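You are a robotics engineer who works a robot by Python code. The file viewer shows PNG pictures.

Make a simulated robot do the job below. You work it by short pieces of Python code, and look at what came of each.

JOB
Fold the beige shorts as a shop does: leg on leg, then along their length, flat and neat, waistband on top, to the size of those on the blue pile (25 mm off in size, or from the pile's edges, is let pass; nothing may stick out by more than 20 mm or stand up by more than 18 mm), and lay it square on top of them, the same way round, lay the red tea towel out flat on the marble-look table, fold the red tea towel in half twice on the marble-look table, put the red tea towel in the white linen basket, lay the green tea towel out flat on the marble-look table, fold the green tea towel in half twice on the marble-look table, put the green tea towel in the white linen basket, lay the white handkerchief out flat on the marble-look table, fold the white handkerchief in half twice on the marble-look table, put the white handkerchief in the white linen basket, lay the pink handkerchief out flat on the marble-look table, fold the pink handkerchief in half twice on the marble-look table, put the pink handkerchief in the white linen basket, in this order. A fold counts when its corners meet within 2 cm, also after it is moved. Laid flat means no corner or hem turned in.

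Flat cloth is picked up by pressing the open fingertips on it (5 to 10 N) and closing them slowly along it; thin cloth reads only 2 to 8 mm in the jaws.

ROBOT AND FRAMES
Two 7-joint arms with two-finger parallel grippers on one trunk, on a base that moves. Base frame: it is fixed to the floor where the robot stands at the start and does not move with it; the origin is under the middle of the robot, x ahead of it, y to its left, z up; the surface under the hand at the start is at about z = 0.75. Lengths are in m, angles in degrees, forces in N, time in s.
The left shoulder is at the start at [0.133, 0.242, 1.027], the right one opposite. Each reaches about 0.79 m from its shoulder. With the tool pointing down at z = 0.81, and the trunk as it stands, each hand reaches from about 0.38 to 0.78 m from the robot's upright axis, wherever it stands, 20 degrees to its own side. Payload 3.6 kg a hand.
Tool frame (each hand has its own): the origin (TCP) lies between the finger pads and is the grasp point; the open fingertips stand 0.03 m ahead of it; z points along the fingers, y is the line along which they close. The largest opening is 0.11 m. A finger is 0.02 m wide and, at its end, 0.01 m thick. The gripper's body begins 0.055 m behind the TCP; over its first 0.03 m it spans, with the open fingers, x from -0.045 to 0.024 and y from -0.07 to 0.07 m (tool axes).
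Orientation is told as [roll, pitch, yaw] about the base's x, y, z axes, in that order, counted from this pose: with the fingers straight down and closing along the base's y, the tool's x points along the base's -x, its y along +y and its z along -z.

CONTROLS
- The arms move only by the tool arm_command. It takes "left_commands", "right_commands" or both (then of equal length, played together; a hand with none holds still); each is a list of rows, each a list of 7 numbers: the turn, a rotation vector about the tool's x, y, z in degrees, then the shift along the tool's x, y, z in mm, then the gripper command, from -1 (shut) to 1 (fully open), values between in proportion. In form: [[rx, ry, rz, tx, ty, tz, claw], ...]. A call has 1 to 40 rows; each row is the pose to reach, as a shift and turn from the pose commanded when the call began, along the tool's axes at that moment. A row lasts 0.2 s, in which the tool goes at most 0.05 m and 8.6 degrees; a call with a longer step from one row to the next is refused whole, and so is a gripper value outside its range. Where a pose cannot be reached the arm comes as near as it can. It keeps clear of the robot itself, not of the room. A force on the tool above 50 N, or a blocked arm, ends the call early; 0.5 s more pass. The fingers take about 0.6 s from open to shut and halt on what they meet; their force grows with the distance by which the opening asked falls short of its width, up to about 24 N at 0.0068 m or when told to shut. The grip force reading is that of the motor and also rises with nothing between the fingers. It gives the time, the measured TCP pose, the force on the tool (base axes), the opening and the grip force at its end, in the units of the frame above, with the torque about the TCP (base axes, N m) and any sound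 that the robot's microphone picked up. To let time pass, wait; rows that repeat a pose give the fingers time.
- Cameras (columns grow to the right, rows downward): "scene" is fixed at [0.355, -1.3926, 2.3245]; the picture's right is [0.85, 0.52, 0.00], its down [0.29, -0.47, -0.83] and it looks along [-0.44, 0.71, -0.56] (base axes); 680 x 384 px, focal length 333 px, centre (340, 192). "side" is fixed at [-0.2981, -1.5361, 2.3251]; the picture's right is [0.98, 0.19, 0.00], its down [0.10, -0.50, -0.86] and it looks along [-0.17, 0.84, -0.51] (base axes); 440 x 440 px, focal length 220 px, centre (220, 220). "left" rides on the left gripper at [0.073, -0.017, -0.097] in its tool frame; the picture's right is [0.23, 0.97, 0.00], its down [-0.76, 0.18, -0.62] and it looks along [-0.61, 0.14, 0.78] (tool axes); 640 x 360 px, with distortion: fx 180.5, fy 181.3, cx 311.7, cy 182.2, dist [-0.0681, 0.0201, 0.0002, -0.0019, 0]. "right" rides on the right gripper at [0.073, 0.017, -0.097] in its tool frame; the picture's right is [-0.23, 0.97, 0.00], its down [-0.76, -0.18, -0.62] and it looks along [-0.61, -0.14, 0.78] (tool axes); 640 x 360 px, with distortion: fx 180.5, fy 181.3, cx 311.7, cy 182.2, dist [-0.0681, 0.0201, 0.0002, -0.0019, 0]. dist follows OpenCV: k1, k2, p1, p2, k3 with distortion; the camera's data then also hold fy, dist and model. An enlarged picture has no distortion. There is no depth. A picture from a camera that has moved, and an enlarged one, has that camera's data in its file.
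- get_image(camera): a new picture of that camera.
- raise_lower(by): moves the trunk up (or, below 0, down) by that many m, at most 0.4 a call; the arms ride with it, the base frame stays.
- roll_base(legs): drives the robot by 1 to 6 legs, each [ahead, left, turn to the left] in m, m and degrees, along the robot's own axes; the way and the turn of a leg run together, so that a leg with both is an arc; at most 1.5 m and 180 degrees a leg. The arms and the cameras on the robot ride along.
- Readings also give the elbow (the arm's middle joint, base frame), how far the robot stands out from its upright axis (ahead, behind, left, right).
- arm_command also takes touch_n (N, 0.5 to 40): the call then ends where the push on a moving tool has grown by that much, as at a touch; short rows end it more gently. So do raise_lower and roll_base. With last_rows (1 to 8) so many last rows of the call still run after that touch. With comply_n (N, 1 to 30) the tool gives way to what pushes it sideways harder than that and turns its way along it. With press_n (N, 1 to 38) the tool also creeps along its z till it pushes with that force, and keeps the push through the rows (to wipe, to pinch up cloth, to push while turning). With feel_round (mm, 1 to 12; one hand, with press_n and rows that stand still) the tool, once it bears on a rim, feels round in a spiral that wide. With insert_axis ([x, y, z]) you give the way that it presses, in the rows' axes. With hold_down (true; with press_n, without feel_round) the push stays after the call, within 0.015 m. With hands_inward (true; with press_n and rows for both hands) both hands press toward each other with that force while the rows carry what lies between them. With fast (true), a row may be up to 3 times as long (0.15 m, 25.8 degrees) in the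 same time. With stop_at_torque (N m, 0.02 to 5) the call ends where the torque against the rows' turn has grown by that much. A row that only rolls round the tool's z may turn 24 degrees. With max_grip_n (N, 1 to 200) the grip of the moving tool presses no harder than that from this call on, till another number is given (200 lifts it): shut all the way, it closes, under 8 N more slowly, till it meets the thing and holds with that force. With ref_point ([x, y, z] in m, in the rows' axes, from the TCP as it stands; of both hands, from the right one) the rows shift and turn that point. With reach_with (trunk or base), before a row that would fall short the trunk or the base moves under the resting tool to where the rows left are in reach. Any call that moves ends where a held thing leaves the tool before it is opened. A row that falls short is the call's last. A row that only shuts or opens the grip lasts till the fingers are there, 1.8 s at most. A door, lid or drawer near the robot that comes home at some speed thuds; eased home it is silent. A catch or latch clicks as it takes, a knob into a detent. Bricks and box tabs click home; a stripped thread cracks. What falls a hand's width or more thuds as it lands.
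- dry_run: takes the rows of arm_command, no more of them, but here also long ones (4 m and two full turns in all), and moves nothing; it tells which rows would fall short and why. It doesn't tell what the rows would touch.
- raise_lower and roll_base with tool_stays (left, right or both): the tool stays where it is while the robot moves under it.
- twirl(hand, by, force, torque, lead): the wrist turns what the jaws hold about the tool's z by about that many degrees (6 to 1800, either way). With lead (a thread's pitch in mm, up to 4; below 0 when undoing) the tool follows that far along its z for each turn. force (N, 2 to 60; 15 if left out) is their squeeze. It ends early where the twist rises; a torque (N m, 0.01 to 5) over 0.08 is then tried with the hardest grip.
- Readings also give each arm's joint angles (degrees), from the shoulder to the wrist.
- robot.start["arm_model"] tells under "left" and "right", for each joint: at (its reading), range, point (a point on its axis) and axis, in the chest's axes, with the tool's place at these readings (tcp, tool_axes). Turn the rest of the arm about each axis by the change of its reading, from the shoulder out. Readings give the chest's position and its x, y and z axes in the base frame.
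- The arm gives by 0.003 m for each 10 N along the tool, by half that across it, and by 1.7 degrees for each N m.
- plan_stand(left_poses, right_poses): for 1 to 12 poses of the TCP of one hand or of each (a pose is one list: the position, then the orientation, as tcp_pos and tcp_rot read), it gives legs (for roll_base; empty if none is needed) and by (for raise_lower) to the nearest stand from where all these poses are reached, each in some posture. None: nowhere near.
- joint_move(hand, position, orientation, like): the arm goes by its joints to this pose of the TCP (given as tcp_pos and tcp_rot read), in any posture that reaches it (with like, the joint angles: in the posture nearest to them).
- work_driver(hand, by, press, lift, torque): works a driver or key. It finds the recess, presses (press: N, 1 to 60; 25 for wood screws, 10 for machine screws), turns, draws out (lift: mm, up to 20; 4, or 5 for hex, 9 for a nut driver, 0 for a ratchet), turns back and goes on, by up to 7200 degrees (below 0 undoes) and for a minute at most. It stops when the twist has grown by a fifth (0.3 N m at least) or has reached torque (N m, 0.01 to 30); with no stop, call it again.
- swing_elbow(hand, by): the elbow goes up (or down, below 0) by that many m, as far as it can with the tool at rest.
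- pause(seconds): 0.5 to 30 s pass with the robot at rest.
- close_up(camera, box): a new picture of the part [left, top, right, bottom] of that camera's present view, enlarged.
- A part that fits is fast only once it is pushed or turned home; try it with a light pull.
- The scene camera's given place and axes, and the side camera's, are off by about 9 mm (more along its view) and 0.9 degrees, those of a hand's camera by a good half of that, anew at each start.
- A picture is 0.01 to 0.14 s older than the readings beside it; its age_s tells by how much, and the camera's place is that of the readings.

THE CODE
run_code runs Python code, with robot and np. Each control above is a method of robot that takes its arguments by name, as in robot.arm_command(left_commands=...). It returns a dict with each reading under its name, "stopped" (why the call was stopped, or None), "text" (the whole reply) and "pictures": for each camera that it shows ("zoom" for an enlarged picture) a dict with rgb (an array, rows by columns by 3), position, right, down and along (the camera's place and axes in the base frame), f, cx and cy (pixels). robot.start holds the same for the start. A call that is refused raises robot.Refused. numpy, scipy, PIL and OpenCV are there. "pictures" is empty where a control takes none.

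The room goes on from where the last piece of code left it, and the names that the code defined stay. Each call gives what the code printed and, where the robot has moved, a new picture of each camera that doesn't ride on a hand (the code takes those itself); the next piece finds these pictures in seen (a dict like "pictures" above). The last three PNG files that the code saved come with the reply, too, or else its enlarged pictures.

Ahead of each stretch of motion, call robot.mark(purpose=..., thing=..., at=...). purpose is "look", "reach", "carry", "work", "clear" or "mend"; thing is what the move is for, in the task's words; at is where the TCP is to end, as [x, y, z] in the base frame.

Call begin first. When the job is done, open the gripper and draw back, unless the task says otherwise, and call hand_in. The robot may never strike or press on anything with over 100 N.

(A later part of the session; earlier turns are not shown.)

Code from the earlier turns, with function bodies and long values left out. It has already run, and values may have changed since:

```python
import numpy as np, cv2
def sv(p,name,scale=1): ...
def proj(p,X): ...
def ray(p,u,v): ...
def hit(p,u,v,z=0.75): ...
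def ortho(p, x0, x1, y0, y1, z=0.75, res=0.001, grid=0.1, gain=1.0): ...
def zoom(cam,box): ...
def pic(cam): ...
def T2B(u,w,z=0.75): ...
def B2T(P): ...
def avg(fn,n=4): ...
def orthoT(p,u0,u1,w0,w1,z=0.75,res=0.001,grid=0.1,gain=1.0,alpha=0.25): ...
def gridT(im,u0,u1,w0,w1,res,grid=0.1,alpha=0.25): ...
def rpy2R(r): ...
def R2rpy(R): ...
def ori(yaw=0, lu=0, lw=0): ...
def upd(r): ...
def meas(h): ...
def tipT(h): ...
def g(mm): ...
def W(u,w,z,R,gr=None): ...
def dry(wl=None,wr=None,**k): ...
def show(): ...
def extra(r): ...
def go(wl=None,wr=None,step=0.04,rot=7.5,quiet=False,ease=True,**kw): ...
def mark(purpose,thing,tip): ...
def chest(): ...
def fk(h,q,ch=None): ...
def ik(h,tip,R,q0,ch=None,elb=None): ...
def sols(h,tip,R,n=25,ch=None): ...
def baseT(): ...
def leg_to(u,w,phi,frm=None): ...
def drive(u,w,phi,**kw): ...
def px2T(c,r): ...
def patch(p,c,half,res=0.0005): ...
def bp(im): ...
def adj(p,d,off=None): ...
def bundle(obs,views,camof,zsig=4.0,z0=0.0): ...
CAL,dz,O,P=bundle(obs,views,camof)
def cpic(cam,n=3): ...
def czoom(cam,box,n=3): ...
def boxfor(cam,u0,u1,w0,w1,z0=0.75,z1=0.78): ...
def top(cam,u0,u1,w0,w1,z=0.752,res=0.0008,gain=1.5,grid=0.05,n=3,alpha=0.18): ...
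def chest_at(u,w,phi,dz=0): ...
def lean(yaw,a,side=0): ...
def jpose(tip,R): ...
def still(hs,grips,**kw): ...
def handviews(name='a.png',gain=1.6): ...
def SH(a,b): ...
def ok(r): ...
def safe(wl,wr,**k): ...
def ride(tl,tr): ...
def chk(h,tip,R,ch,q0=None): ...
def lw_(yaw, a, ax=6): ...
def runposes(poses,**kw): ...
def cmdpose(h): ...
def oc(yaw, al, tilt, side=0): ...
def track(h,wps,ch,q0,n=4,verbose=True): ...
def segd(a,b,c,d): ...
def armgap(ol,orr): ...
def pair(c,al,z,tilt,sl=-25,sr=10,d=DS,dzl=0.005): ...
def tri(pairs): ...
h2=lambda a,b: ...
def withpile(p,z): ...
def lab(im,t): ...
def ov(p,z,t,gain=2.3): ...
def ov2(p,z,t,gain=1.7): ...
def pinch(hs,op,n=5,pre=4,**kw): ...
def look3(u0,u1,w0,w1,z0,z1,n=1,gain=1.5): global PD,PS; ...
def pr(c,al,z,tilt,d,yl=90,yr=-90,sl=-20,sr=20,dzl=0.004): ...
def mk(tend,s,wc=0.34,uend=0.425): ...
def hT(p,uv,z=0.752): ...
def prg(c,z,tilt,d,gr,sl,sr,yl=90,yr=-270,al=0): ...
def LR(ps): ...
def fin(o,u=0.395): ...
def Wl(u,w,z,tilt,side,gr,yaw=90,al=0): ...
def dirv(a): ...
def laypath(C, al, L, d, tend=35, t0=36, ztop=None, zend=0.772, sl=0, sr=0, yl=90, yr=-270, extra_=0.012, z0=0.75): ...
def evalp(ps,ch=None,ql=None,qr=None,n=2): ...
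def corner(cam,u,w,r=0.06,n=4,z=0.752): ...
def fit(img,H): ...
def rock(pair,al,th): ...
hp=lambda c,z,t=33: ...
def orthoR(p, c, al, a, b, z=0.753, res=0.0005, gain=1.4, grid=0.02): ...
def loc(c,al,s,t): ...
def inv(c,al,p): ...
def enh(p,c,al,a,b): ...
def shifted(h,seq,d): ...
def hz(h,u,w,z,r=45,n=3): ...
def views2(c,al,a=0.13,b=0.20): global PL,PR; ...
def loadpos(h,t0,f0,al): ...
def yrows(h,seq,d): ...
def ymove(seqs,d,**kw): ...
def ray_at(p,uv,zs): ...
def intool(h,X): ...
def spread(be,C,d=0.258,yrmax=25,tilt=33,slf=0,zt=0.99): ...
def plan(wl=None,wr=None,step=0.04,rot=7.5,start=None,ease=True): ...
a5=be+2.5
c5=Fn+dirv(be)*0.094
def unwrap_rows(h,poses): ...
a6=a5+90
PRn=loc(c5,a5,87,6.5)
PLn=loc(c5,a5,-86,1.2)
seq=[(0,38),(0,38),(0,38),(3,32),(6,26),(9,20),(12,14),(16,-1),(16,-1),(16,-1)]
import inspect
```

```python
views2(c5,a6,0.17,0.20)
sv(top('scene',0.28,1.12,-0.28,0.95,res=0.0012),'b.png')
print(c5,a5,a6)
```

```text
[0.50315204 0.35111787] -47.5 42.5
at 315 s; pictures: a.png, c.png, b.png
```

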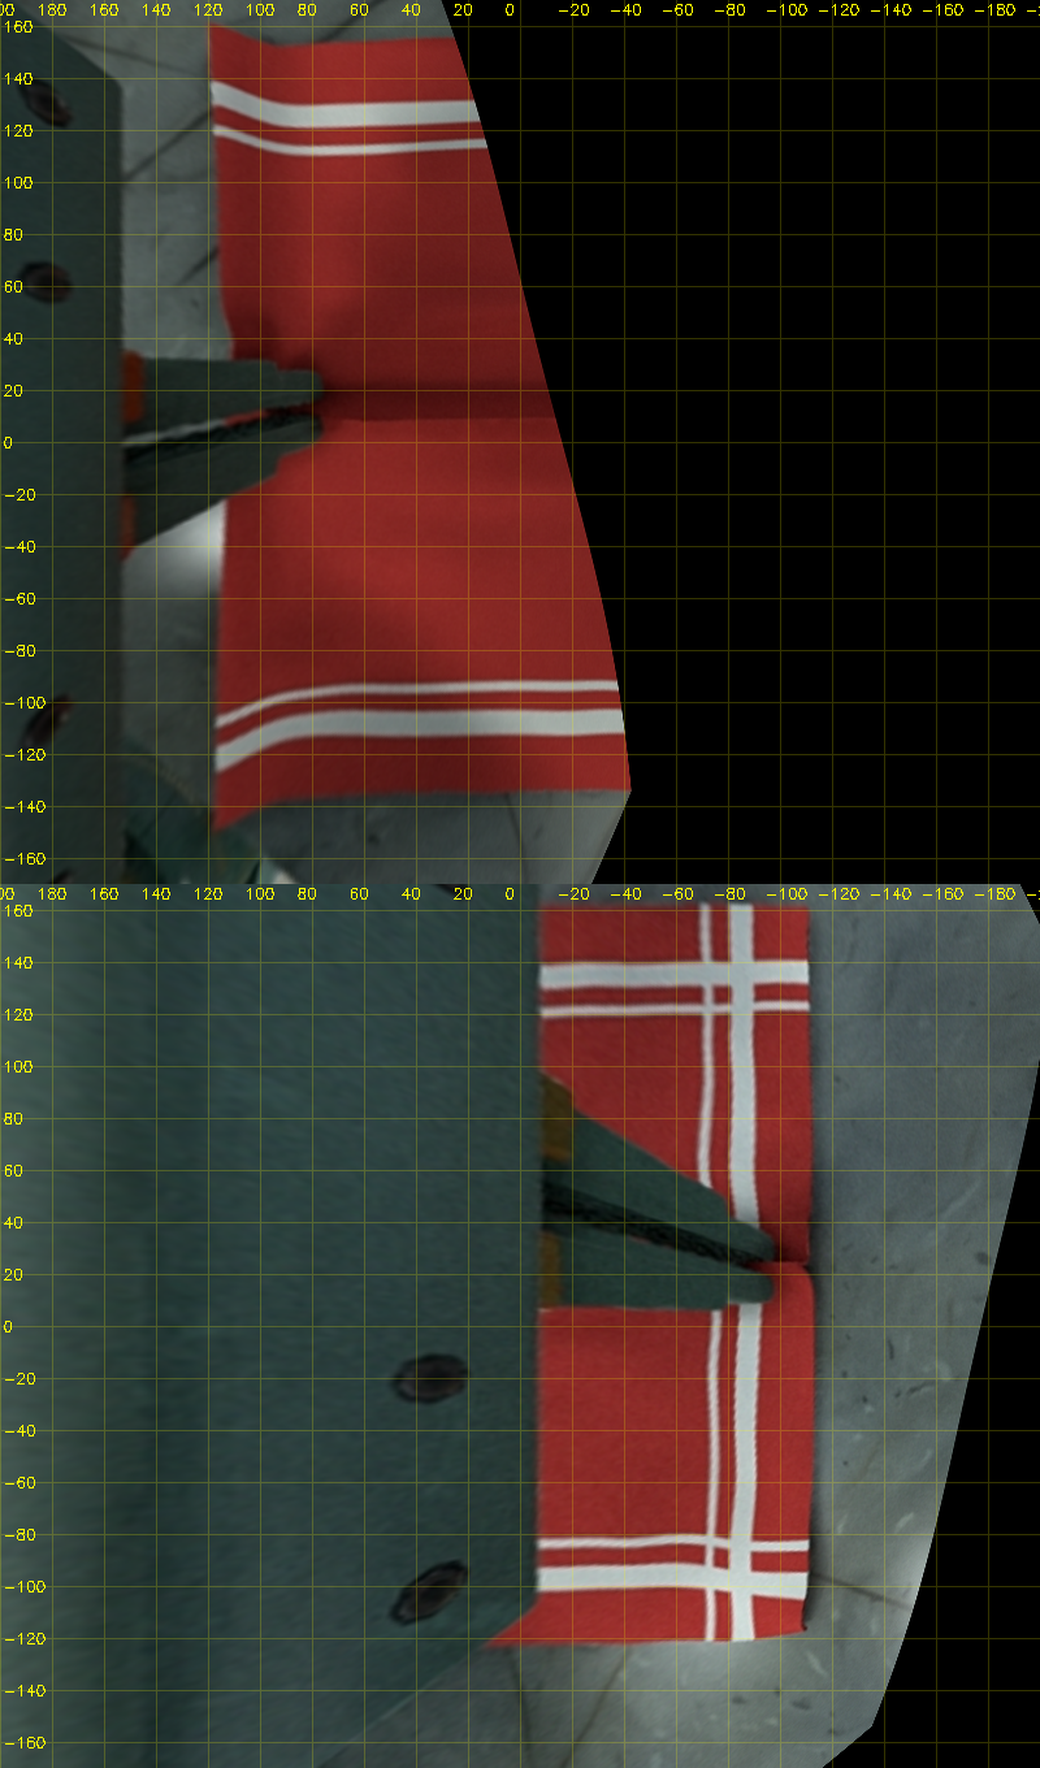

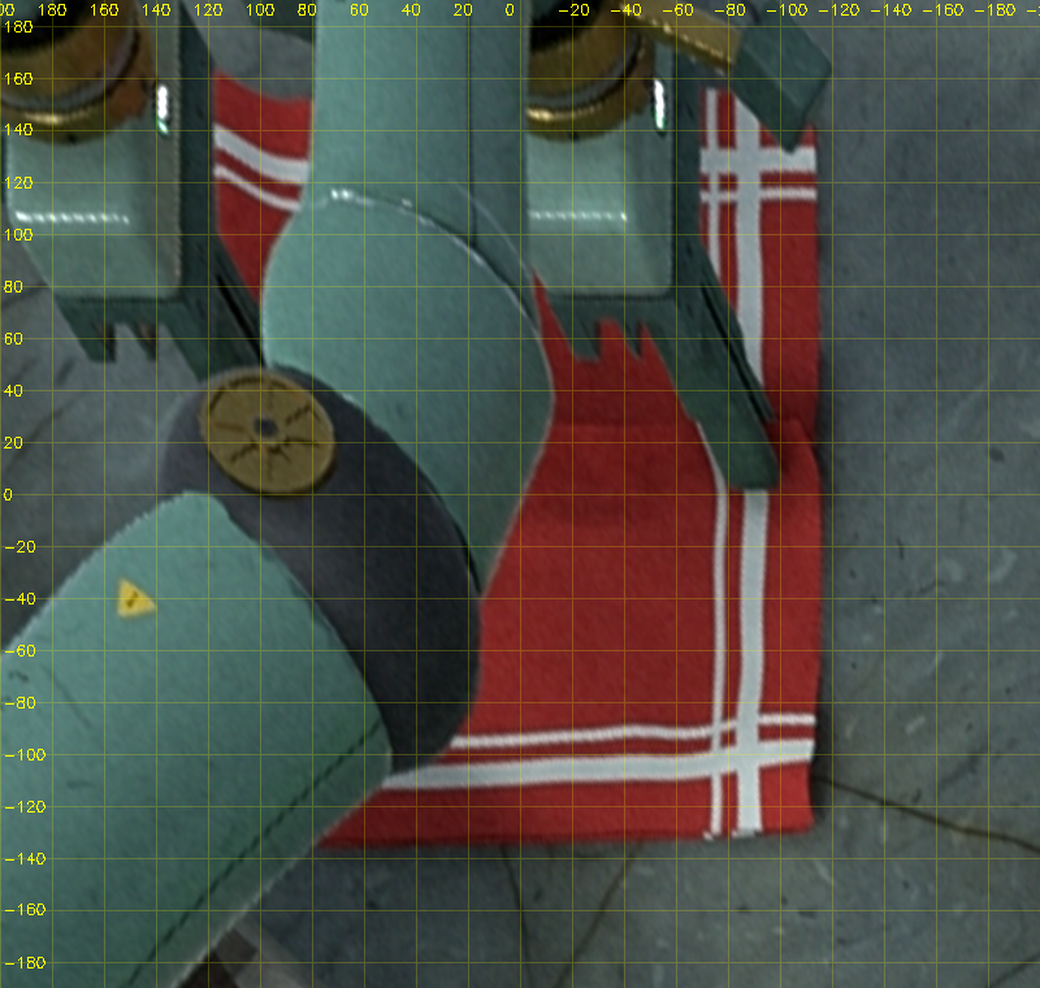

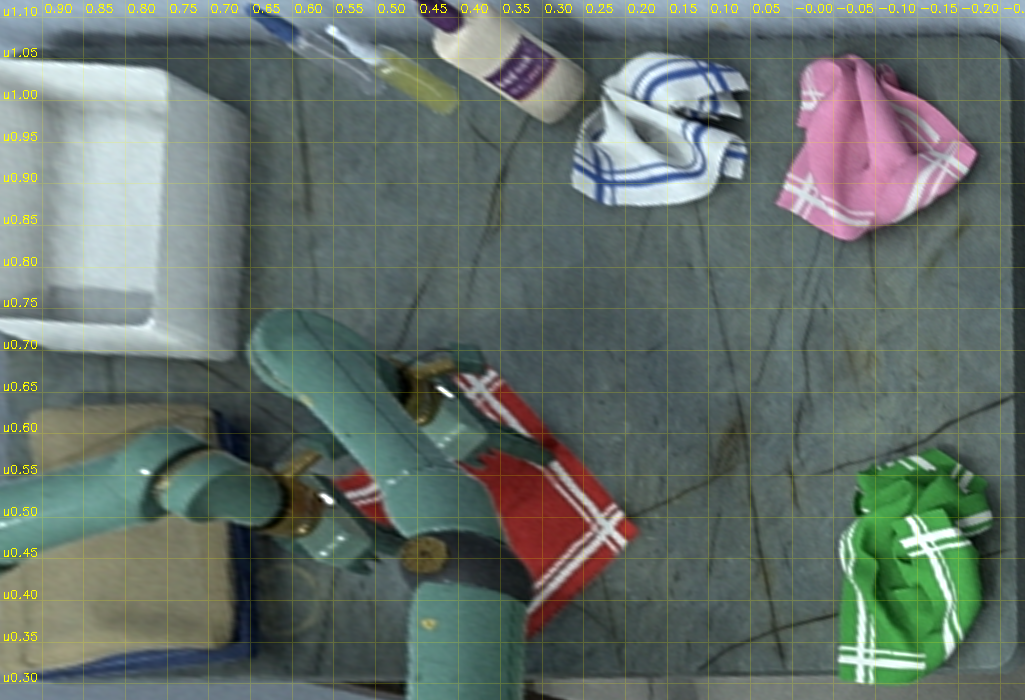

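```python
TL0=tipT('left').copy(); TR0=tipT('right').copy()
def mv2(s,z,tilt,gr=-1,al=43.0,sl=0,sr=0,t=0,yl=90,yr=-270):
    e=dirv(al); n=dirv(al+90)
    return (W(*(TL0[:2]+e*s+n*t),z+0.005,oc(yl,al,tilt,sl),gr),W(*(TR0[:2]+e*s+n*t),z,oc(yr,al,tilt,sr),gr))
lift=[mv2(0.0,0.79,2),mv2(0.03,0.86,14),mv2(0.075,0.905,28),mv2(0.11,0.917,42)]
S0=0.11
lay=[mv2(S0-0.015,0.897,46),mv2(S0-0.055,0.882,48),mv2(S0-0.095,0.864,46),mv2(S0-0.135,0.828,42),mv2(S0-0.173,0.788,37),mv2(S0-0.19,0.771,35)]
r=dry(*LR(lift+lay)); print(evalp(lift+lay))
print(Cb)
```

```text
dry 14 rows: every row is in reach
 l e0.000/0 marg [35, 23, 31, 36, 17, 41, 153] minelbz 1.03 r e0.000/0 marg [64, 24, 65, 37, 17, 54, 86] minelbz 0.90 gap 0.171
Traceback (most recent call last):
  File "code137", line 9, in <module>
    print(Cb)
          ^^
NameError: name 'Cb' is not defined
at 315 s; pictures: scene, side
```

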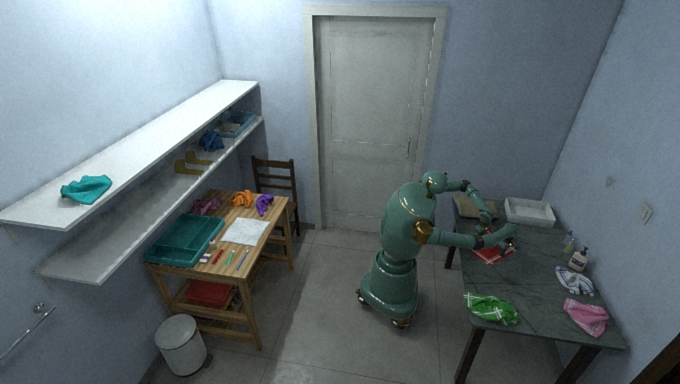

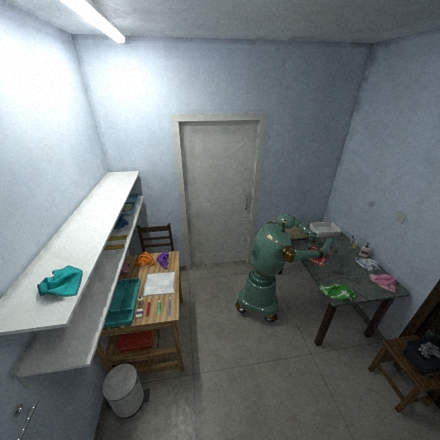

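```python
c_=(TL0+TR0)/2
mark('work','red tea towel',(c_[0]+0.08,c_[1]+0.075,0.917))
r=go(*LR(lift),step=0.03)
look3(0.40,0.80,0.2,0.65,0.75,0.95)
PL=cpic('left',2); PR=cpic('right',2)
sv(np.clip(np.vstack([PL['rgb'],PR['rgb']])*1.4,0,255),'c.png',1.5)
```

```text
>> left joints allow a turn about the tool's z of: [180.0, -190.0] | right joints allow a turn about the tool's z of: [110.0, -250.0]
left tip [0.5388 0.5013 0.919 ] rot [-41.7, -0.3, 153.3] F [-0.5, 0.2, -1.3] w 0.0022 gf 23.7 elb [0.314 0.655 1.156] q [135.6, 19.1, -114.0, 98.8, -140.5, 113.2, -8.5]
right tip [0.6581 0.3771 0.9145] rot [-41.8, -0.1, 153.1] F [-0.2, 0.1, -0.3] w 0.0024 gf 23.9 elb [0.35  0.085 0.996] q [100.1, 6.4, -62.1, 61.4, -138.2, 79.6, 73.8]
t 317.5 base [-0.094  0.338] 0.0 chest [0.02  0.336 1.034] stopped None
at 318 s; pictures: scene, side, a.png, b.png, c.png
```

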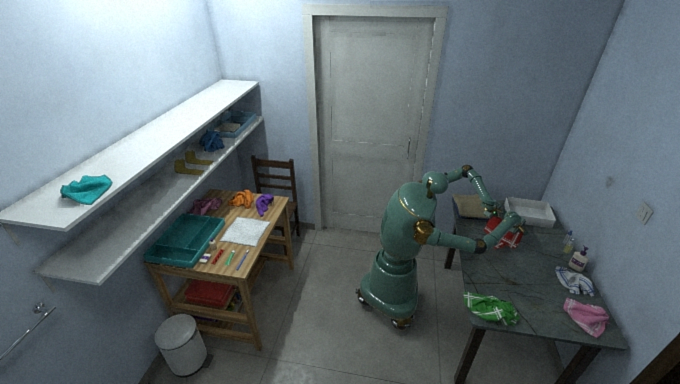

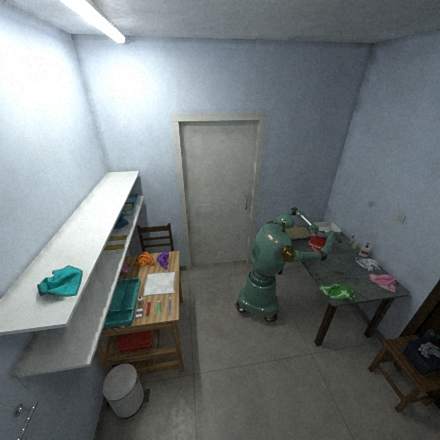

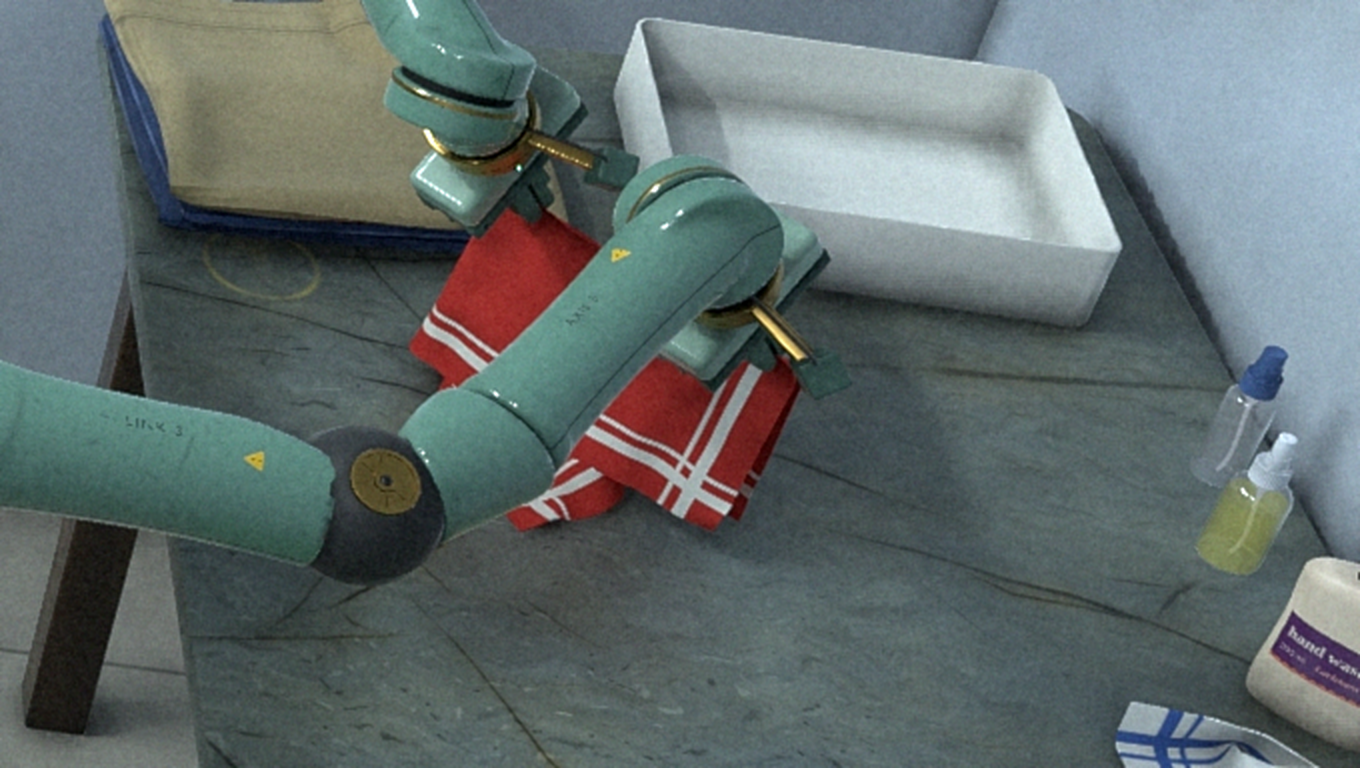

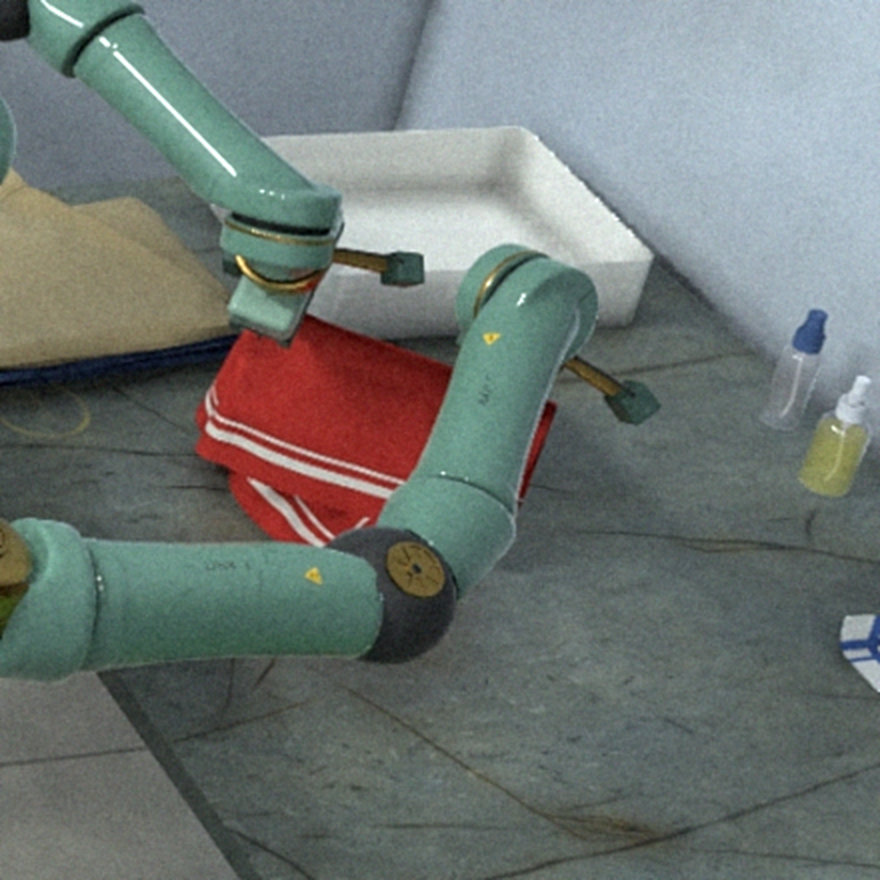

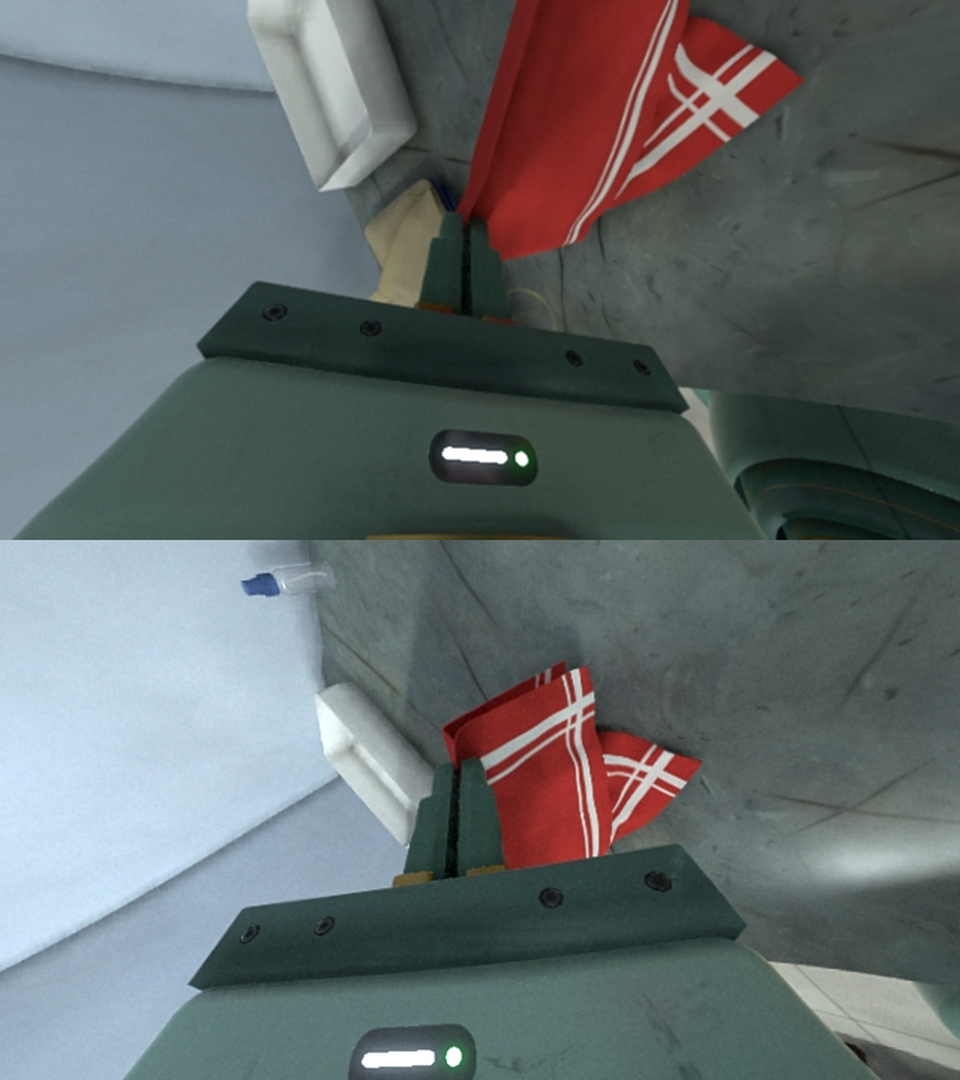

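```python
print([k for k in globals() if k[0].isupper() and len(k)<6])
a=czoom('left',[250,0,570,180],2); b=czoom('right',[230,40,520,230],2)
sv(np.clip(a['rgb']*1.5,0,255),'a.png',1.6); sv(np.clip(b['rgb']*1.5,0,255),'b.png',1.6)
p=czoom('scene',boxfor('scene',0.42,0.72,0.28,0.56,0.75,0.92),3); sv(np.clip(p['rgb']*1.6,0,255),'c.png',2)
print(hT(PL,(802/1.5*2,81/1.5*2)),hT(PR,(701/1.5*2,(762-540)/1.5*2)))
```

```text
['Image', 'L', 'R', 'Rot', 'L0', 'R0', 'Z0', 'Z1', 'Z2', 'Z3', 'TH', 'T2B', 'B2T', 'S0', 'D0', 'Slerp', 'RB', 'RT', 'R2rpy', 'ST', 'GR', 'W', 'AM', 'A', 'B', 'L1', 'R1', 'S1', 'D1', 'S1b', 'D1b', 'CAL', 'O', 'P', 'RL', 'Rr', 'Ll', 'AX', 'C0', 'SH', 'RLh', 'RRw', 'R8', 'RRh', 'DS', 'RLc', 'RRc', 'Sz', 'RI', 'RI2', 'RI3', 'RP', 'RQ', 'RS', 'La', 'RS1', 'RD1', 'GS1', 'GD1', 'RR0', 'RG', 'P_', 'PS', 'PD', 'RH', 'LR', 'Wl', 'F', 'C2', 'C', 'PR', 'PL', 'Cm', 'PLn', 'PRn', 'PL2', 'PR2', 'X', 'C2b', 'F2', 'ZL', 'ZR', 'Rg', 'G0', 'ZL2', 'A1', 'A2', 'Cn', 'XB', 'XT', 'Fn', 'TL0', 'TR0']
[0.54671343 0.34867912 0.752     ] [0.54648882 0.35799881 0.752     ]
at 318 s; pictures: a.png, b.png, c.png
```

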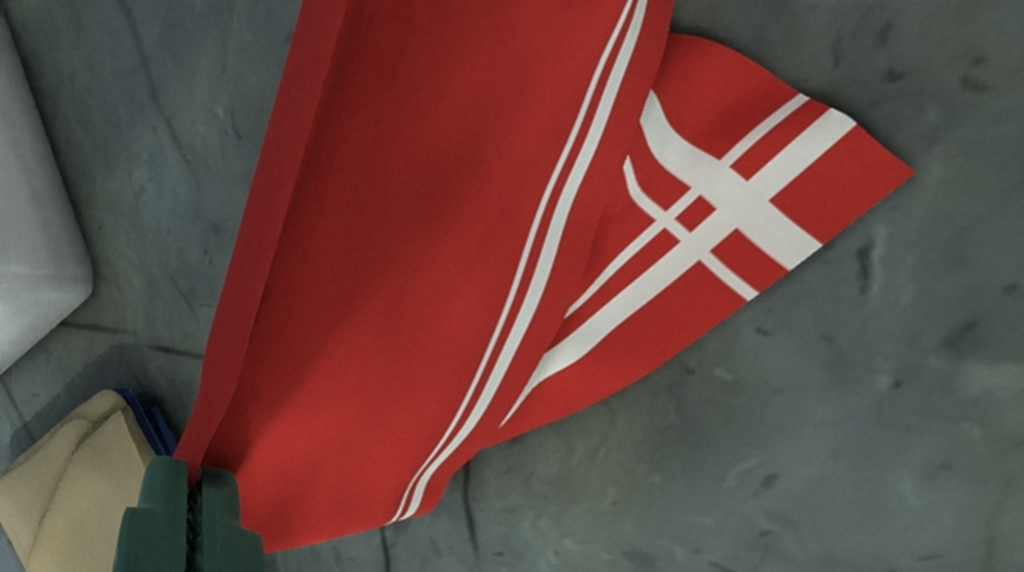

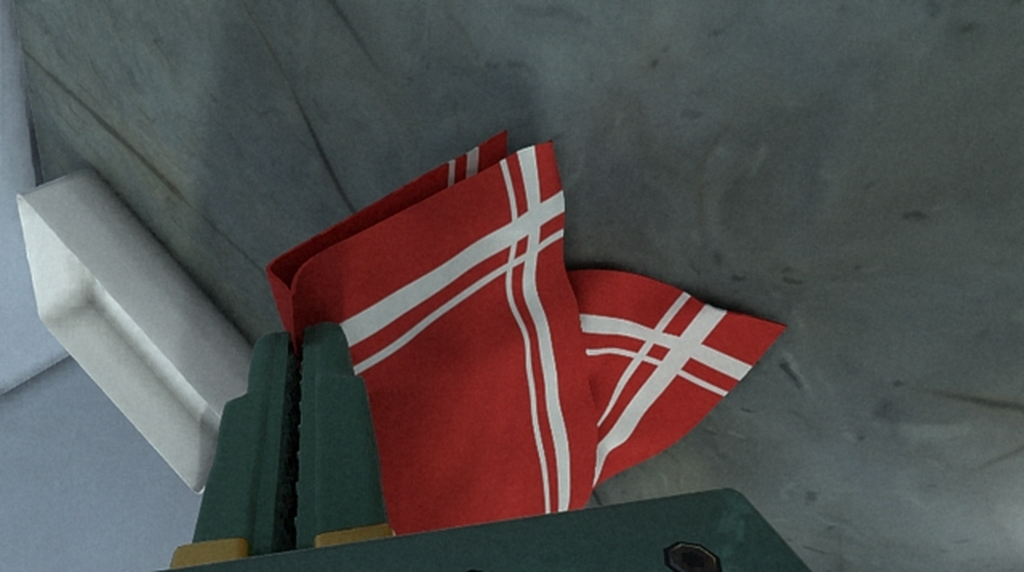

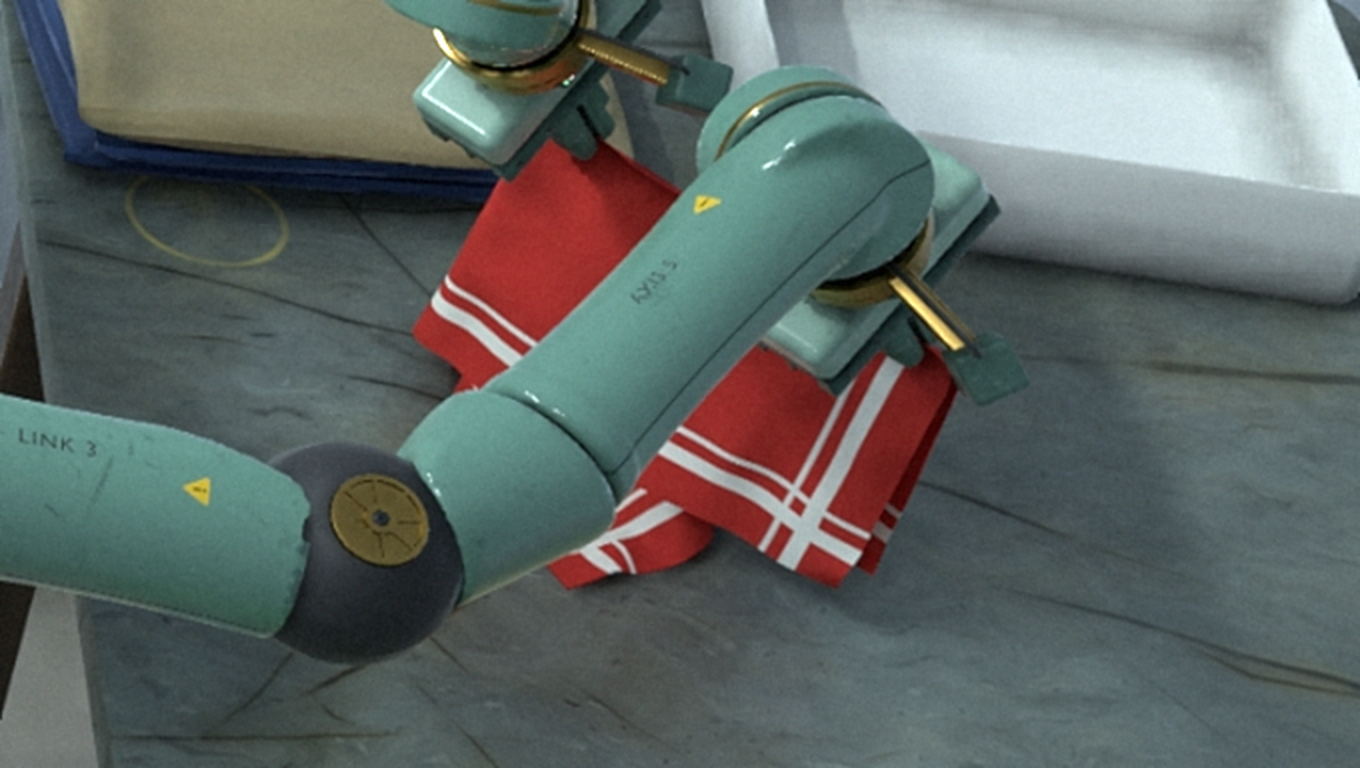

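```python
print('A near',tri([(b,(553/1.6,141/1.6)),(p,h2(838,587))]))
print('A far',tri([(b,(507/1.6,130/1.6)),(p,h2(873,574))]))
print('B near',tri([(b,(787/1.6,325/1.6)),(a,(915/1.6,172/1.6))]))
print('tube near',tri([(a,(432/1.6,510/1.6)),(p,h2(414,330))]))
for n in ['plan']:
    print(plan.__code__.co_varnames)
print(CAL)
```

```text
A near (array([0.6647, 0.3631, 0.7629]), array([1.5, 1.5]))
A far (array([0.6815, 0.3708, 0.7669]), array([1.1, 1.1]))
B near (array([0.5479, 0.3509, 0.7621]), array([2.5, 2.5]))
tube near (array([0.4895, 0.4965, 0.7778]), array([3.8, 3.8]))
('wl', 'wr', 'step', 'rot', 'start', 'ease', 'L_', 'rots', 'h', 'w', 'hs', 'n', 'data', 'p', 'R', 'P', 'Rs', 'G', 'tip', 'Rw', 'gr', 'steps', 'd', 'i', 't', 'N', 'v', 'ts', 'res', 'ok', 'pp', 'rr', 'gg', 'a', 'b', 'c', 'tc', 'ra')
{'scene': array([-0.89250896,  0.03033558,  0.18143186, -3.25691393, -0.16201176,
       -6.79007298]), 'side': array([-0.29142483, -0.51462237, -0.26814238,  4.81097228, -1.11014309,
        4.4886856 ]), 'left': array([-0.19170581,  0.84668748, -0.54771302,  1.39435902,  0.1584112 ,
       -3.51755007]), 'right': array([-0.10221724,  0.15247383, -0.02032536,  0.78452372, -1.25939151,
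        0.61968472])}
at 318 s; pictures: none, as the robot has not moved
```

```python
sv(np.hstack([orthoT(q,0.46,0.70,0.28,0.52,z=0.753,res=0.0004,grid=0.02,gain=1.5) for q in(a,b)]),'a.png')
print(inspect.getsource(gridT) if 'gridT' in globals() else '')
print(robot.start['text'][:3000] if 'text' in robot.start else robot.start.keys())
```

```text
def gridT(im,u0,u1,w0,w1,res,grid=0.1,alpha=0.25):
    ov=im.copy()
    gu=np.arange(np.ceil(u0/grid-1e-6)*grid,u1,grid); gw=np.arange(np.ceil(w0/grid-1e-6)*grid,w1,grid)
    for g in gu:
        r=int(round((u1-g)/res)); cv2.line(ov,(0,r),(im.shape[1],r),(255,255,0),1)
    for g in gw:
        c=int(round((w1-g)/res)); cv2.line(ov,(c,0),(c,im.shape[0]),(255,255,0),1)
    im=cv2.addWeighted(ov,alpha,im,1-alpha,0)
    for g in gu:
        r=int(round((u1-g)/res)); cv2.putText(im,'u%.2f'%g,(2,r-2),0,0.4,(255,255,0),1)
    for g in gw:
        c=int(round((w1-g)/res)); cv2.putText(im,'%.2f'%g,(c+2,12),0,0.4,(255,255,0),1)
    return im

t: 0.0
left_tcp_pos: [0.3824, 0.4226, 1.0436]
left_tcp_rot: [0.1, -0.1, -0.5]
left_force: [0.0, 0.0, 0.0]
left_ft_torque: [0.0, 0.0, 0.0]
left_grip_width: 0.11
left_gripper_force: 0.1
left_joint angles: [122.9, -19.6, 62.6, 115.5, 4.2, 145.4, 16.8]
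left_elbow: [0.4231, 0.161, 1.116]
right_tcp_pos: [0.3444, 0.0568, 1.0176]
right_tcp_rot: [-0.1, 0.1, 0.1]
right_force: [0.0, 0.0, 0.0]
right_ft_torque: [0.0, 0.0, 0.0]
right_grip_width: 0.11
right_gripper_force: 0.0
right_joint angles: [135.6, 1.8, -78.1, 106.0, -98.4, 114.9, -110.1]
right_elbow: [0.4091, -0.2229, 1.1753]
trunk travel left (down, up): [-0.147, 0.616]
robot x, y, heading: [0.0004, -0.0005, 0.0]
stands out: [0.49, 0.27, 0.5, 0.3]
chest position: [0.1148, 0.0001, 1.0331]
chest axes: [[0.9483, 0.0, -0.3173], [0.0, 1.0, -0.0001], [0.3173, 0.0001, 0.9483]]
at 318 s; pictures: a.png
```

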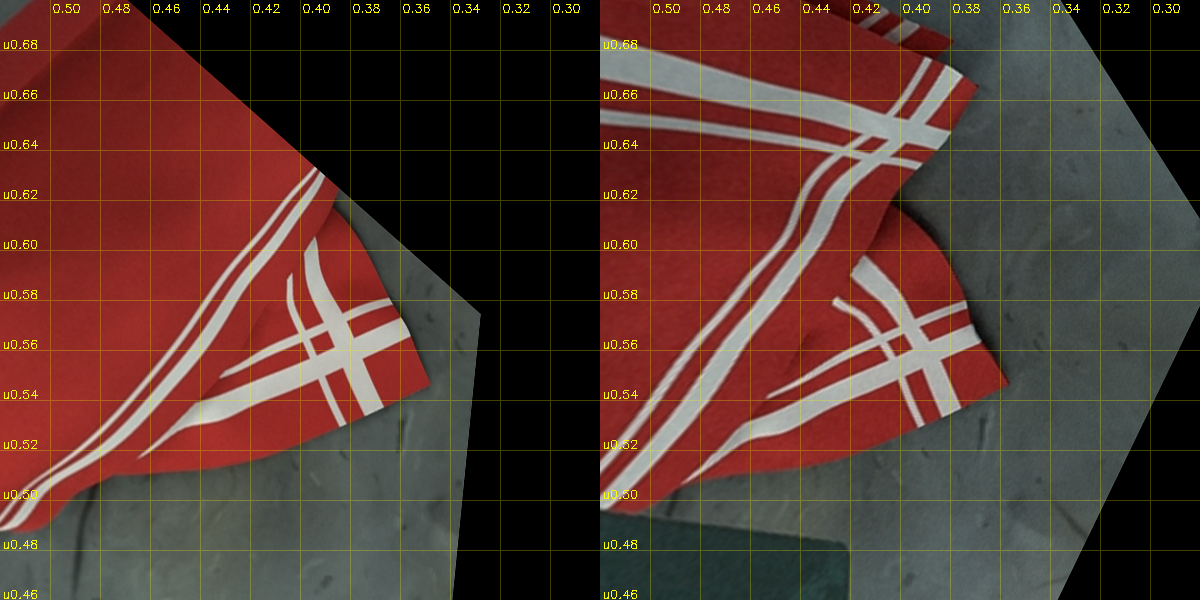

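```python
dn=[mv2(0.125,0.885,38),mv2(0.15,0.82,32),mv2(0.16,0.785,30)]
r=dry(*LR(dn)); print(evalp(dn))
if ok(r):
    mark('mend','red tea towel',(0.634,0.473,0.785))
    go(*LR(dn),step=0.03)
    PL=cpic('left',2); PR=cpic('right',2)
    sv(np.hstack([orthoT(q,0.46,0.76,0.26,0.56,z=0.753,res=0.0005,grid=0.02,gain=1.5) for q in(PL,PR)]),'a.png')
    sv(top('scene',0.42,0.80,0.24,0.64,res=0.0005,grid=0.02),'b.png')
```

```text
dry 5 rows: right hand would fall short: row 4, 5 (row 4: joint 5 at its end (1 is at the shoulder); short by 0.024 m and 2.0 degrees; the last pose is in reach with the trunk moved by -0.05 m; with reach_with the robot looks for a place from which the rows are in reach)
 l e0.000/0 marg [37, 43, 33, 46, 24, 53, 162] minelbz 1.06 r e0.015/3 marg [66, 5, 72, 9, 26, 85, 100] minelbz 1.00 gap 0.158
at 318 s; pictures: scene, side
```

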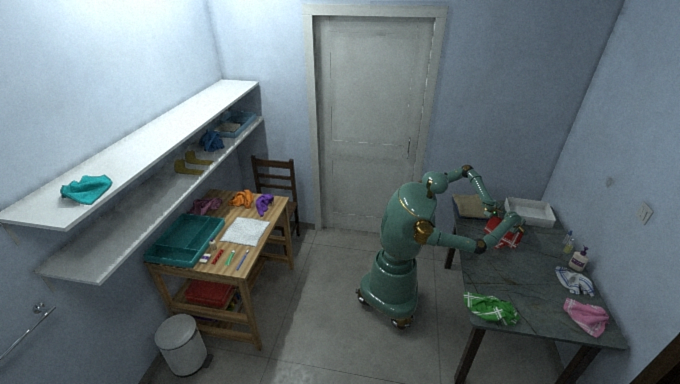

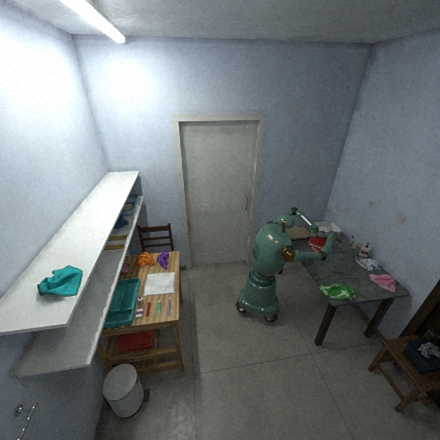

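```python
dn=[mv2(0.12,0.885,42,sr=-5),mv2(0.135,0.82,42,sr=-12),mv2(0.14,0.79,42,sr=-15)]
r=dry(*LR(dn)); print(evalp(dn))
if ok(r):
    mark('mend','red tea towel',(0.62,0.46,0.79))
    go(*LR(dn),step=0.03)
    PL=cpic('left',2); PR=cpic('right',2)
    sv(np.hstack([orthoT(q,0.46,0.76,0.26,0.56,z=0.753,res=0.0005,grid=0.02,gain=1.5) for q in(PL,PR)]),'a.png')
    sv(top('scene',0.42,0.80,0.24,0.64,res=0.0005,grid=0.02),'b.png')
```

```text
dry 5 rows: every row is in reach
 l e0.000/0 marg [36, 42, 27, 45, 15, 52, 165] minelbz 1.08 r e0.000/0 marg [71, 22, 64, 51, 15, 86, 72] minelbz 0.96 gap 0.114
  >> left joints allow a turn about the tool's z of: [190.0, -180.0] | right joints allow a turn about the tool's z of: [80.0, -290.0]
left tip [0.5597 0.5203 0.7956] rot [-42.0, 0.1, 152.8] F [0.2, -0.2, -1.1] w 0.0022 gf 23.8 elb [0.337 0.659 1.078] q [120.6, 19.7, -118.7, 95.6, -150.3, 103.4, 1.5]
right tip [0.6799 0.398  0.7903] rot [-43.2, 11.0, 143.1] F [-0.6, 0.6, -0.4] w 0.0024 gf 24.4 elb [0.345 0.125 0.97 ] q [97.4, -0.2, -85.8, 54.1, -146.4, 59.9, 101.8]
t 320.4 base [-0.094  0.338] 0.0 chest [0.02  0.336 1.034] stopped None
at 320 s; pictures: scene, side, a.png, b.png
```

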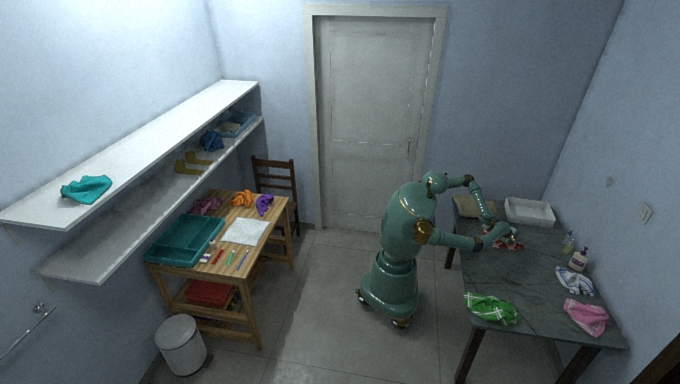

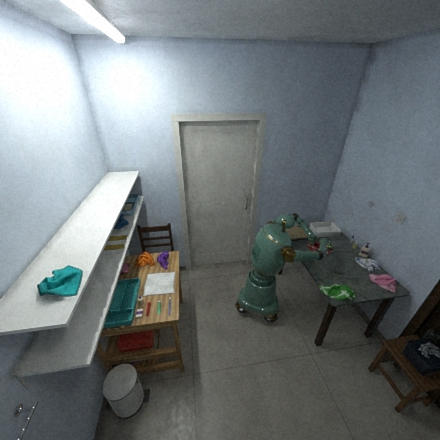

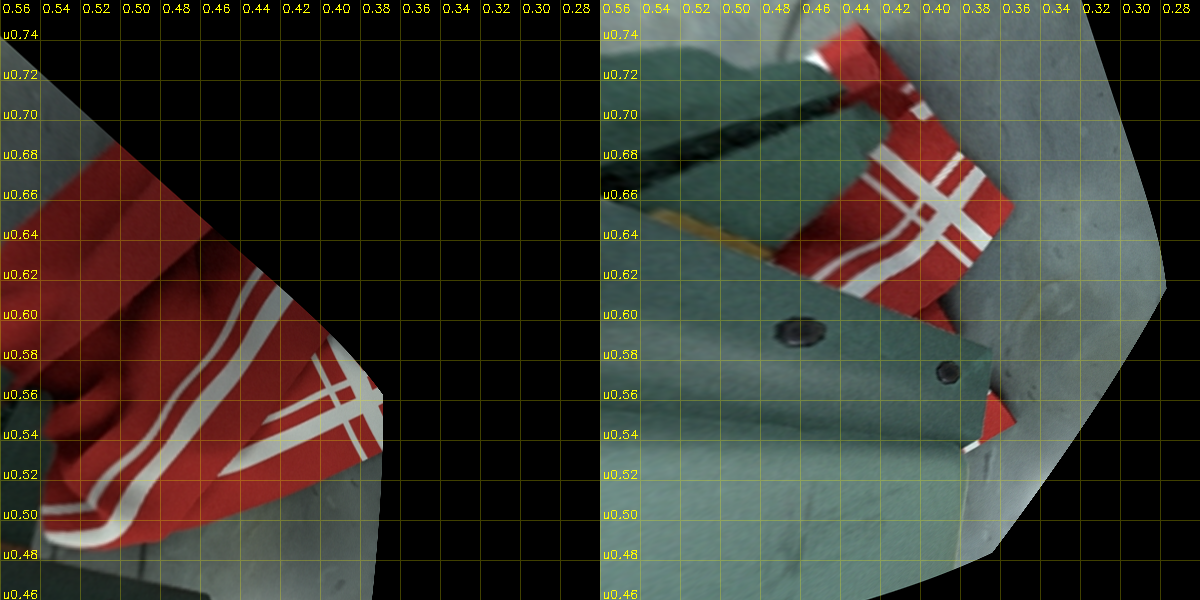

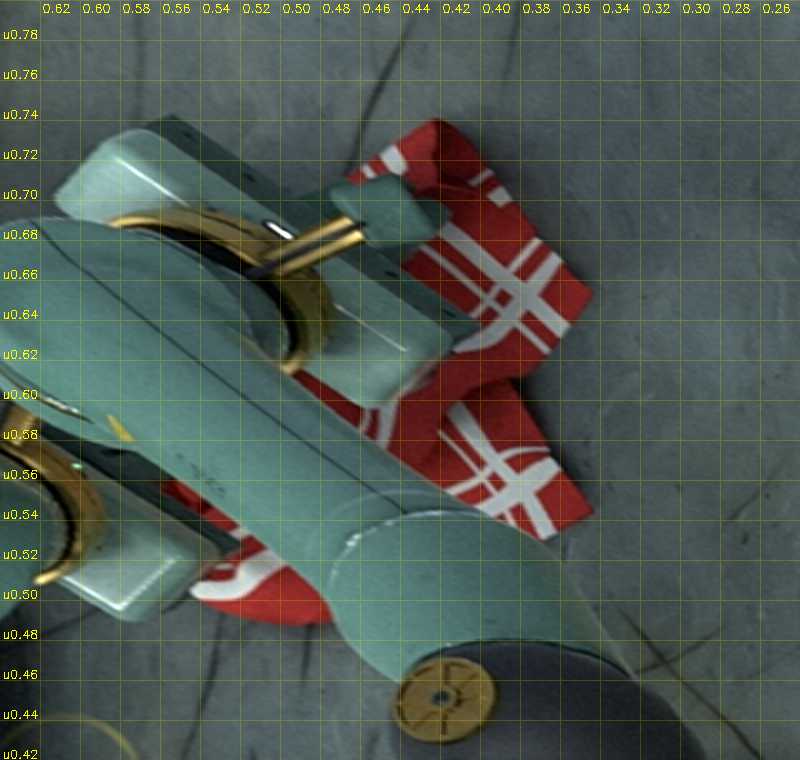

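```python
e0=dn[-1]
rel=[tuple((p[0],p[1],g(30)) for p in e0), mv2(0.125,0.83,35,gr=g(34),sr=-12)]
A_,B_=LR(rel)
A_+=[W(0.55,0.47,0.86,oc(90,42,15),g(34)),W(0.553,0.365,0.845,oc(90,42,0),g(34))]
B_+=[W(0.56,0.28,0.88,oc(-270,35,15),g(34)),W(0.42,0.165,0.88,oc(-270,23,0),g(34))]
r=dry(A_,B_); print(evalp(list(zip(A_,B_))))
if ok(r):
    mark('mend','red tea towel',(0.647,0.365,0.845))
    still(['left','right'],[g(30)]*2)
    go(A_[1:],B_[1:],quiet=True)
    drive(0.0,0.338,0)
    PL=cpic('left',2); PR=cpic('right',2)
    sv(np.hstack([orthoT(q,0.48,0.78,0.26,0.56,z=0.753,res=0.0005,grid=0.02,gain=1.5) for q in(PL,)]+[top('scene',0.48,0.78,0.26,0.56,res=0.0005,grid=0.02)]),'a.png')
    sv(np.clip(PL['rgb']*1.4,0,255),'b.png',2)
```

```text
dry 12 rows: every row is in reach
 l e0.000/0 marg [45, 27, 27, 48, 15, 57, 141] minelbz 1.07 r e0.000/0 marg [51, 22, 57, 34, 18, 49, 70] minelbz 0.97 gap 0.114
  >> left_mean force: [-0.67, 0.23, -1.11] | right_mean force: [-0.07, 0.08, -0.54] | left joints allow a turn about the tool's z of: [190.0, -180.0] | right joints allow a turn about the tool's z of: [80.0, -290.0]
  >> left joints allow a turn about the tool's z of: [140.0, -220.0] | right joints allow a turn about the tool's z of: [100.0, -270.0]
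left tip [0.6479 0.3635 0.8442] rot [-0.3, 0.1, 152.0] F [-0.2, 0.0, -0.3] w 0.0342 gf 0.0 elb [0.444 0.571 1.07 ] q [117.0, 4.1, -98.8, 56.4, -112.5, 106.4, -30.3]
right tip [0.5154 0.1631 0.8811] rot [0.1, 0.2, 133.1] F [0.2, 0.5, -0.7] w 0.0344 gf 0.0 elb [ 0.381 -0.092  1.074] q [118.9, 41.6, -89.2, 109.4, -119.1, 116.5, 96.2]
t 330.8 base [0.    0.333] 0.1 chest [0.116 0.336 1.034] stopped None
at 331 s; pictures: scene, side, a.png, b.png
```

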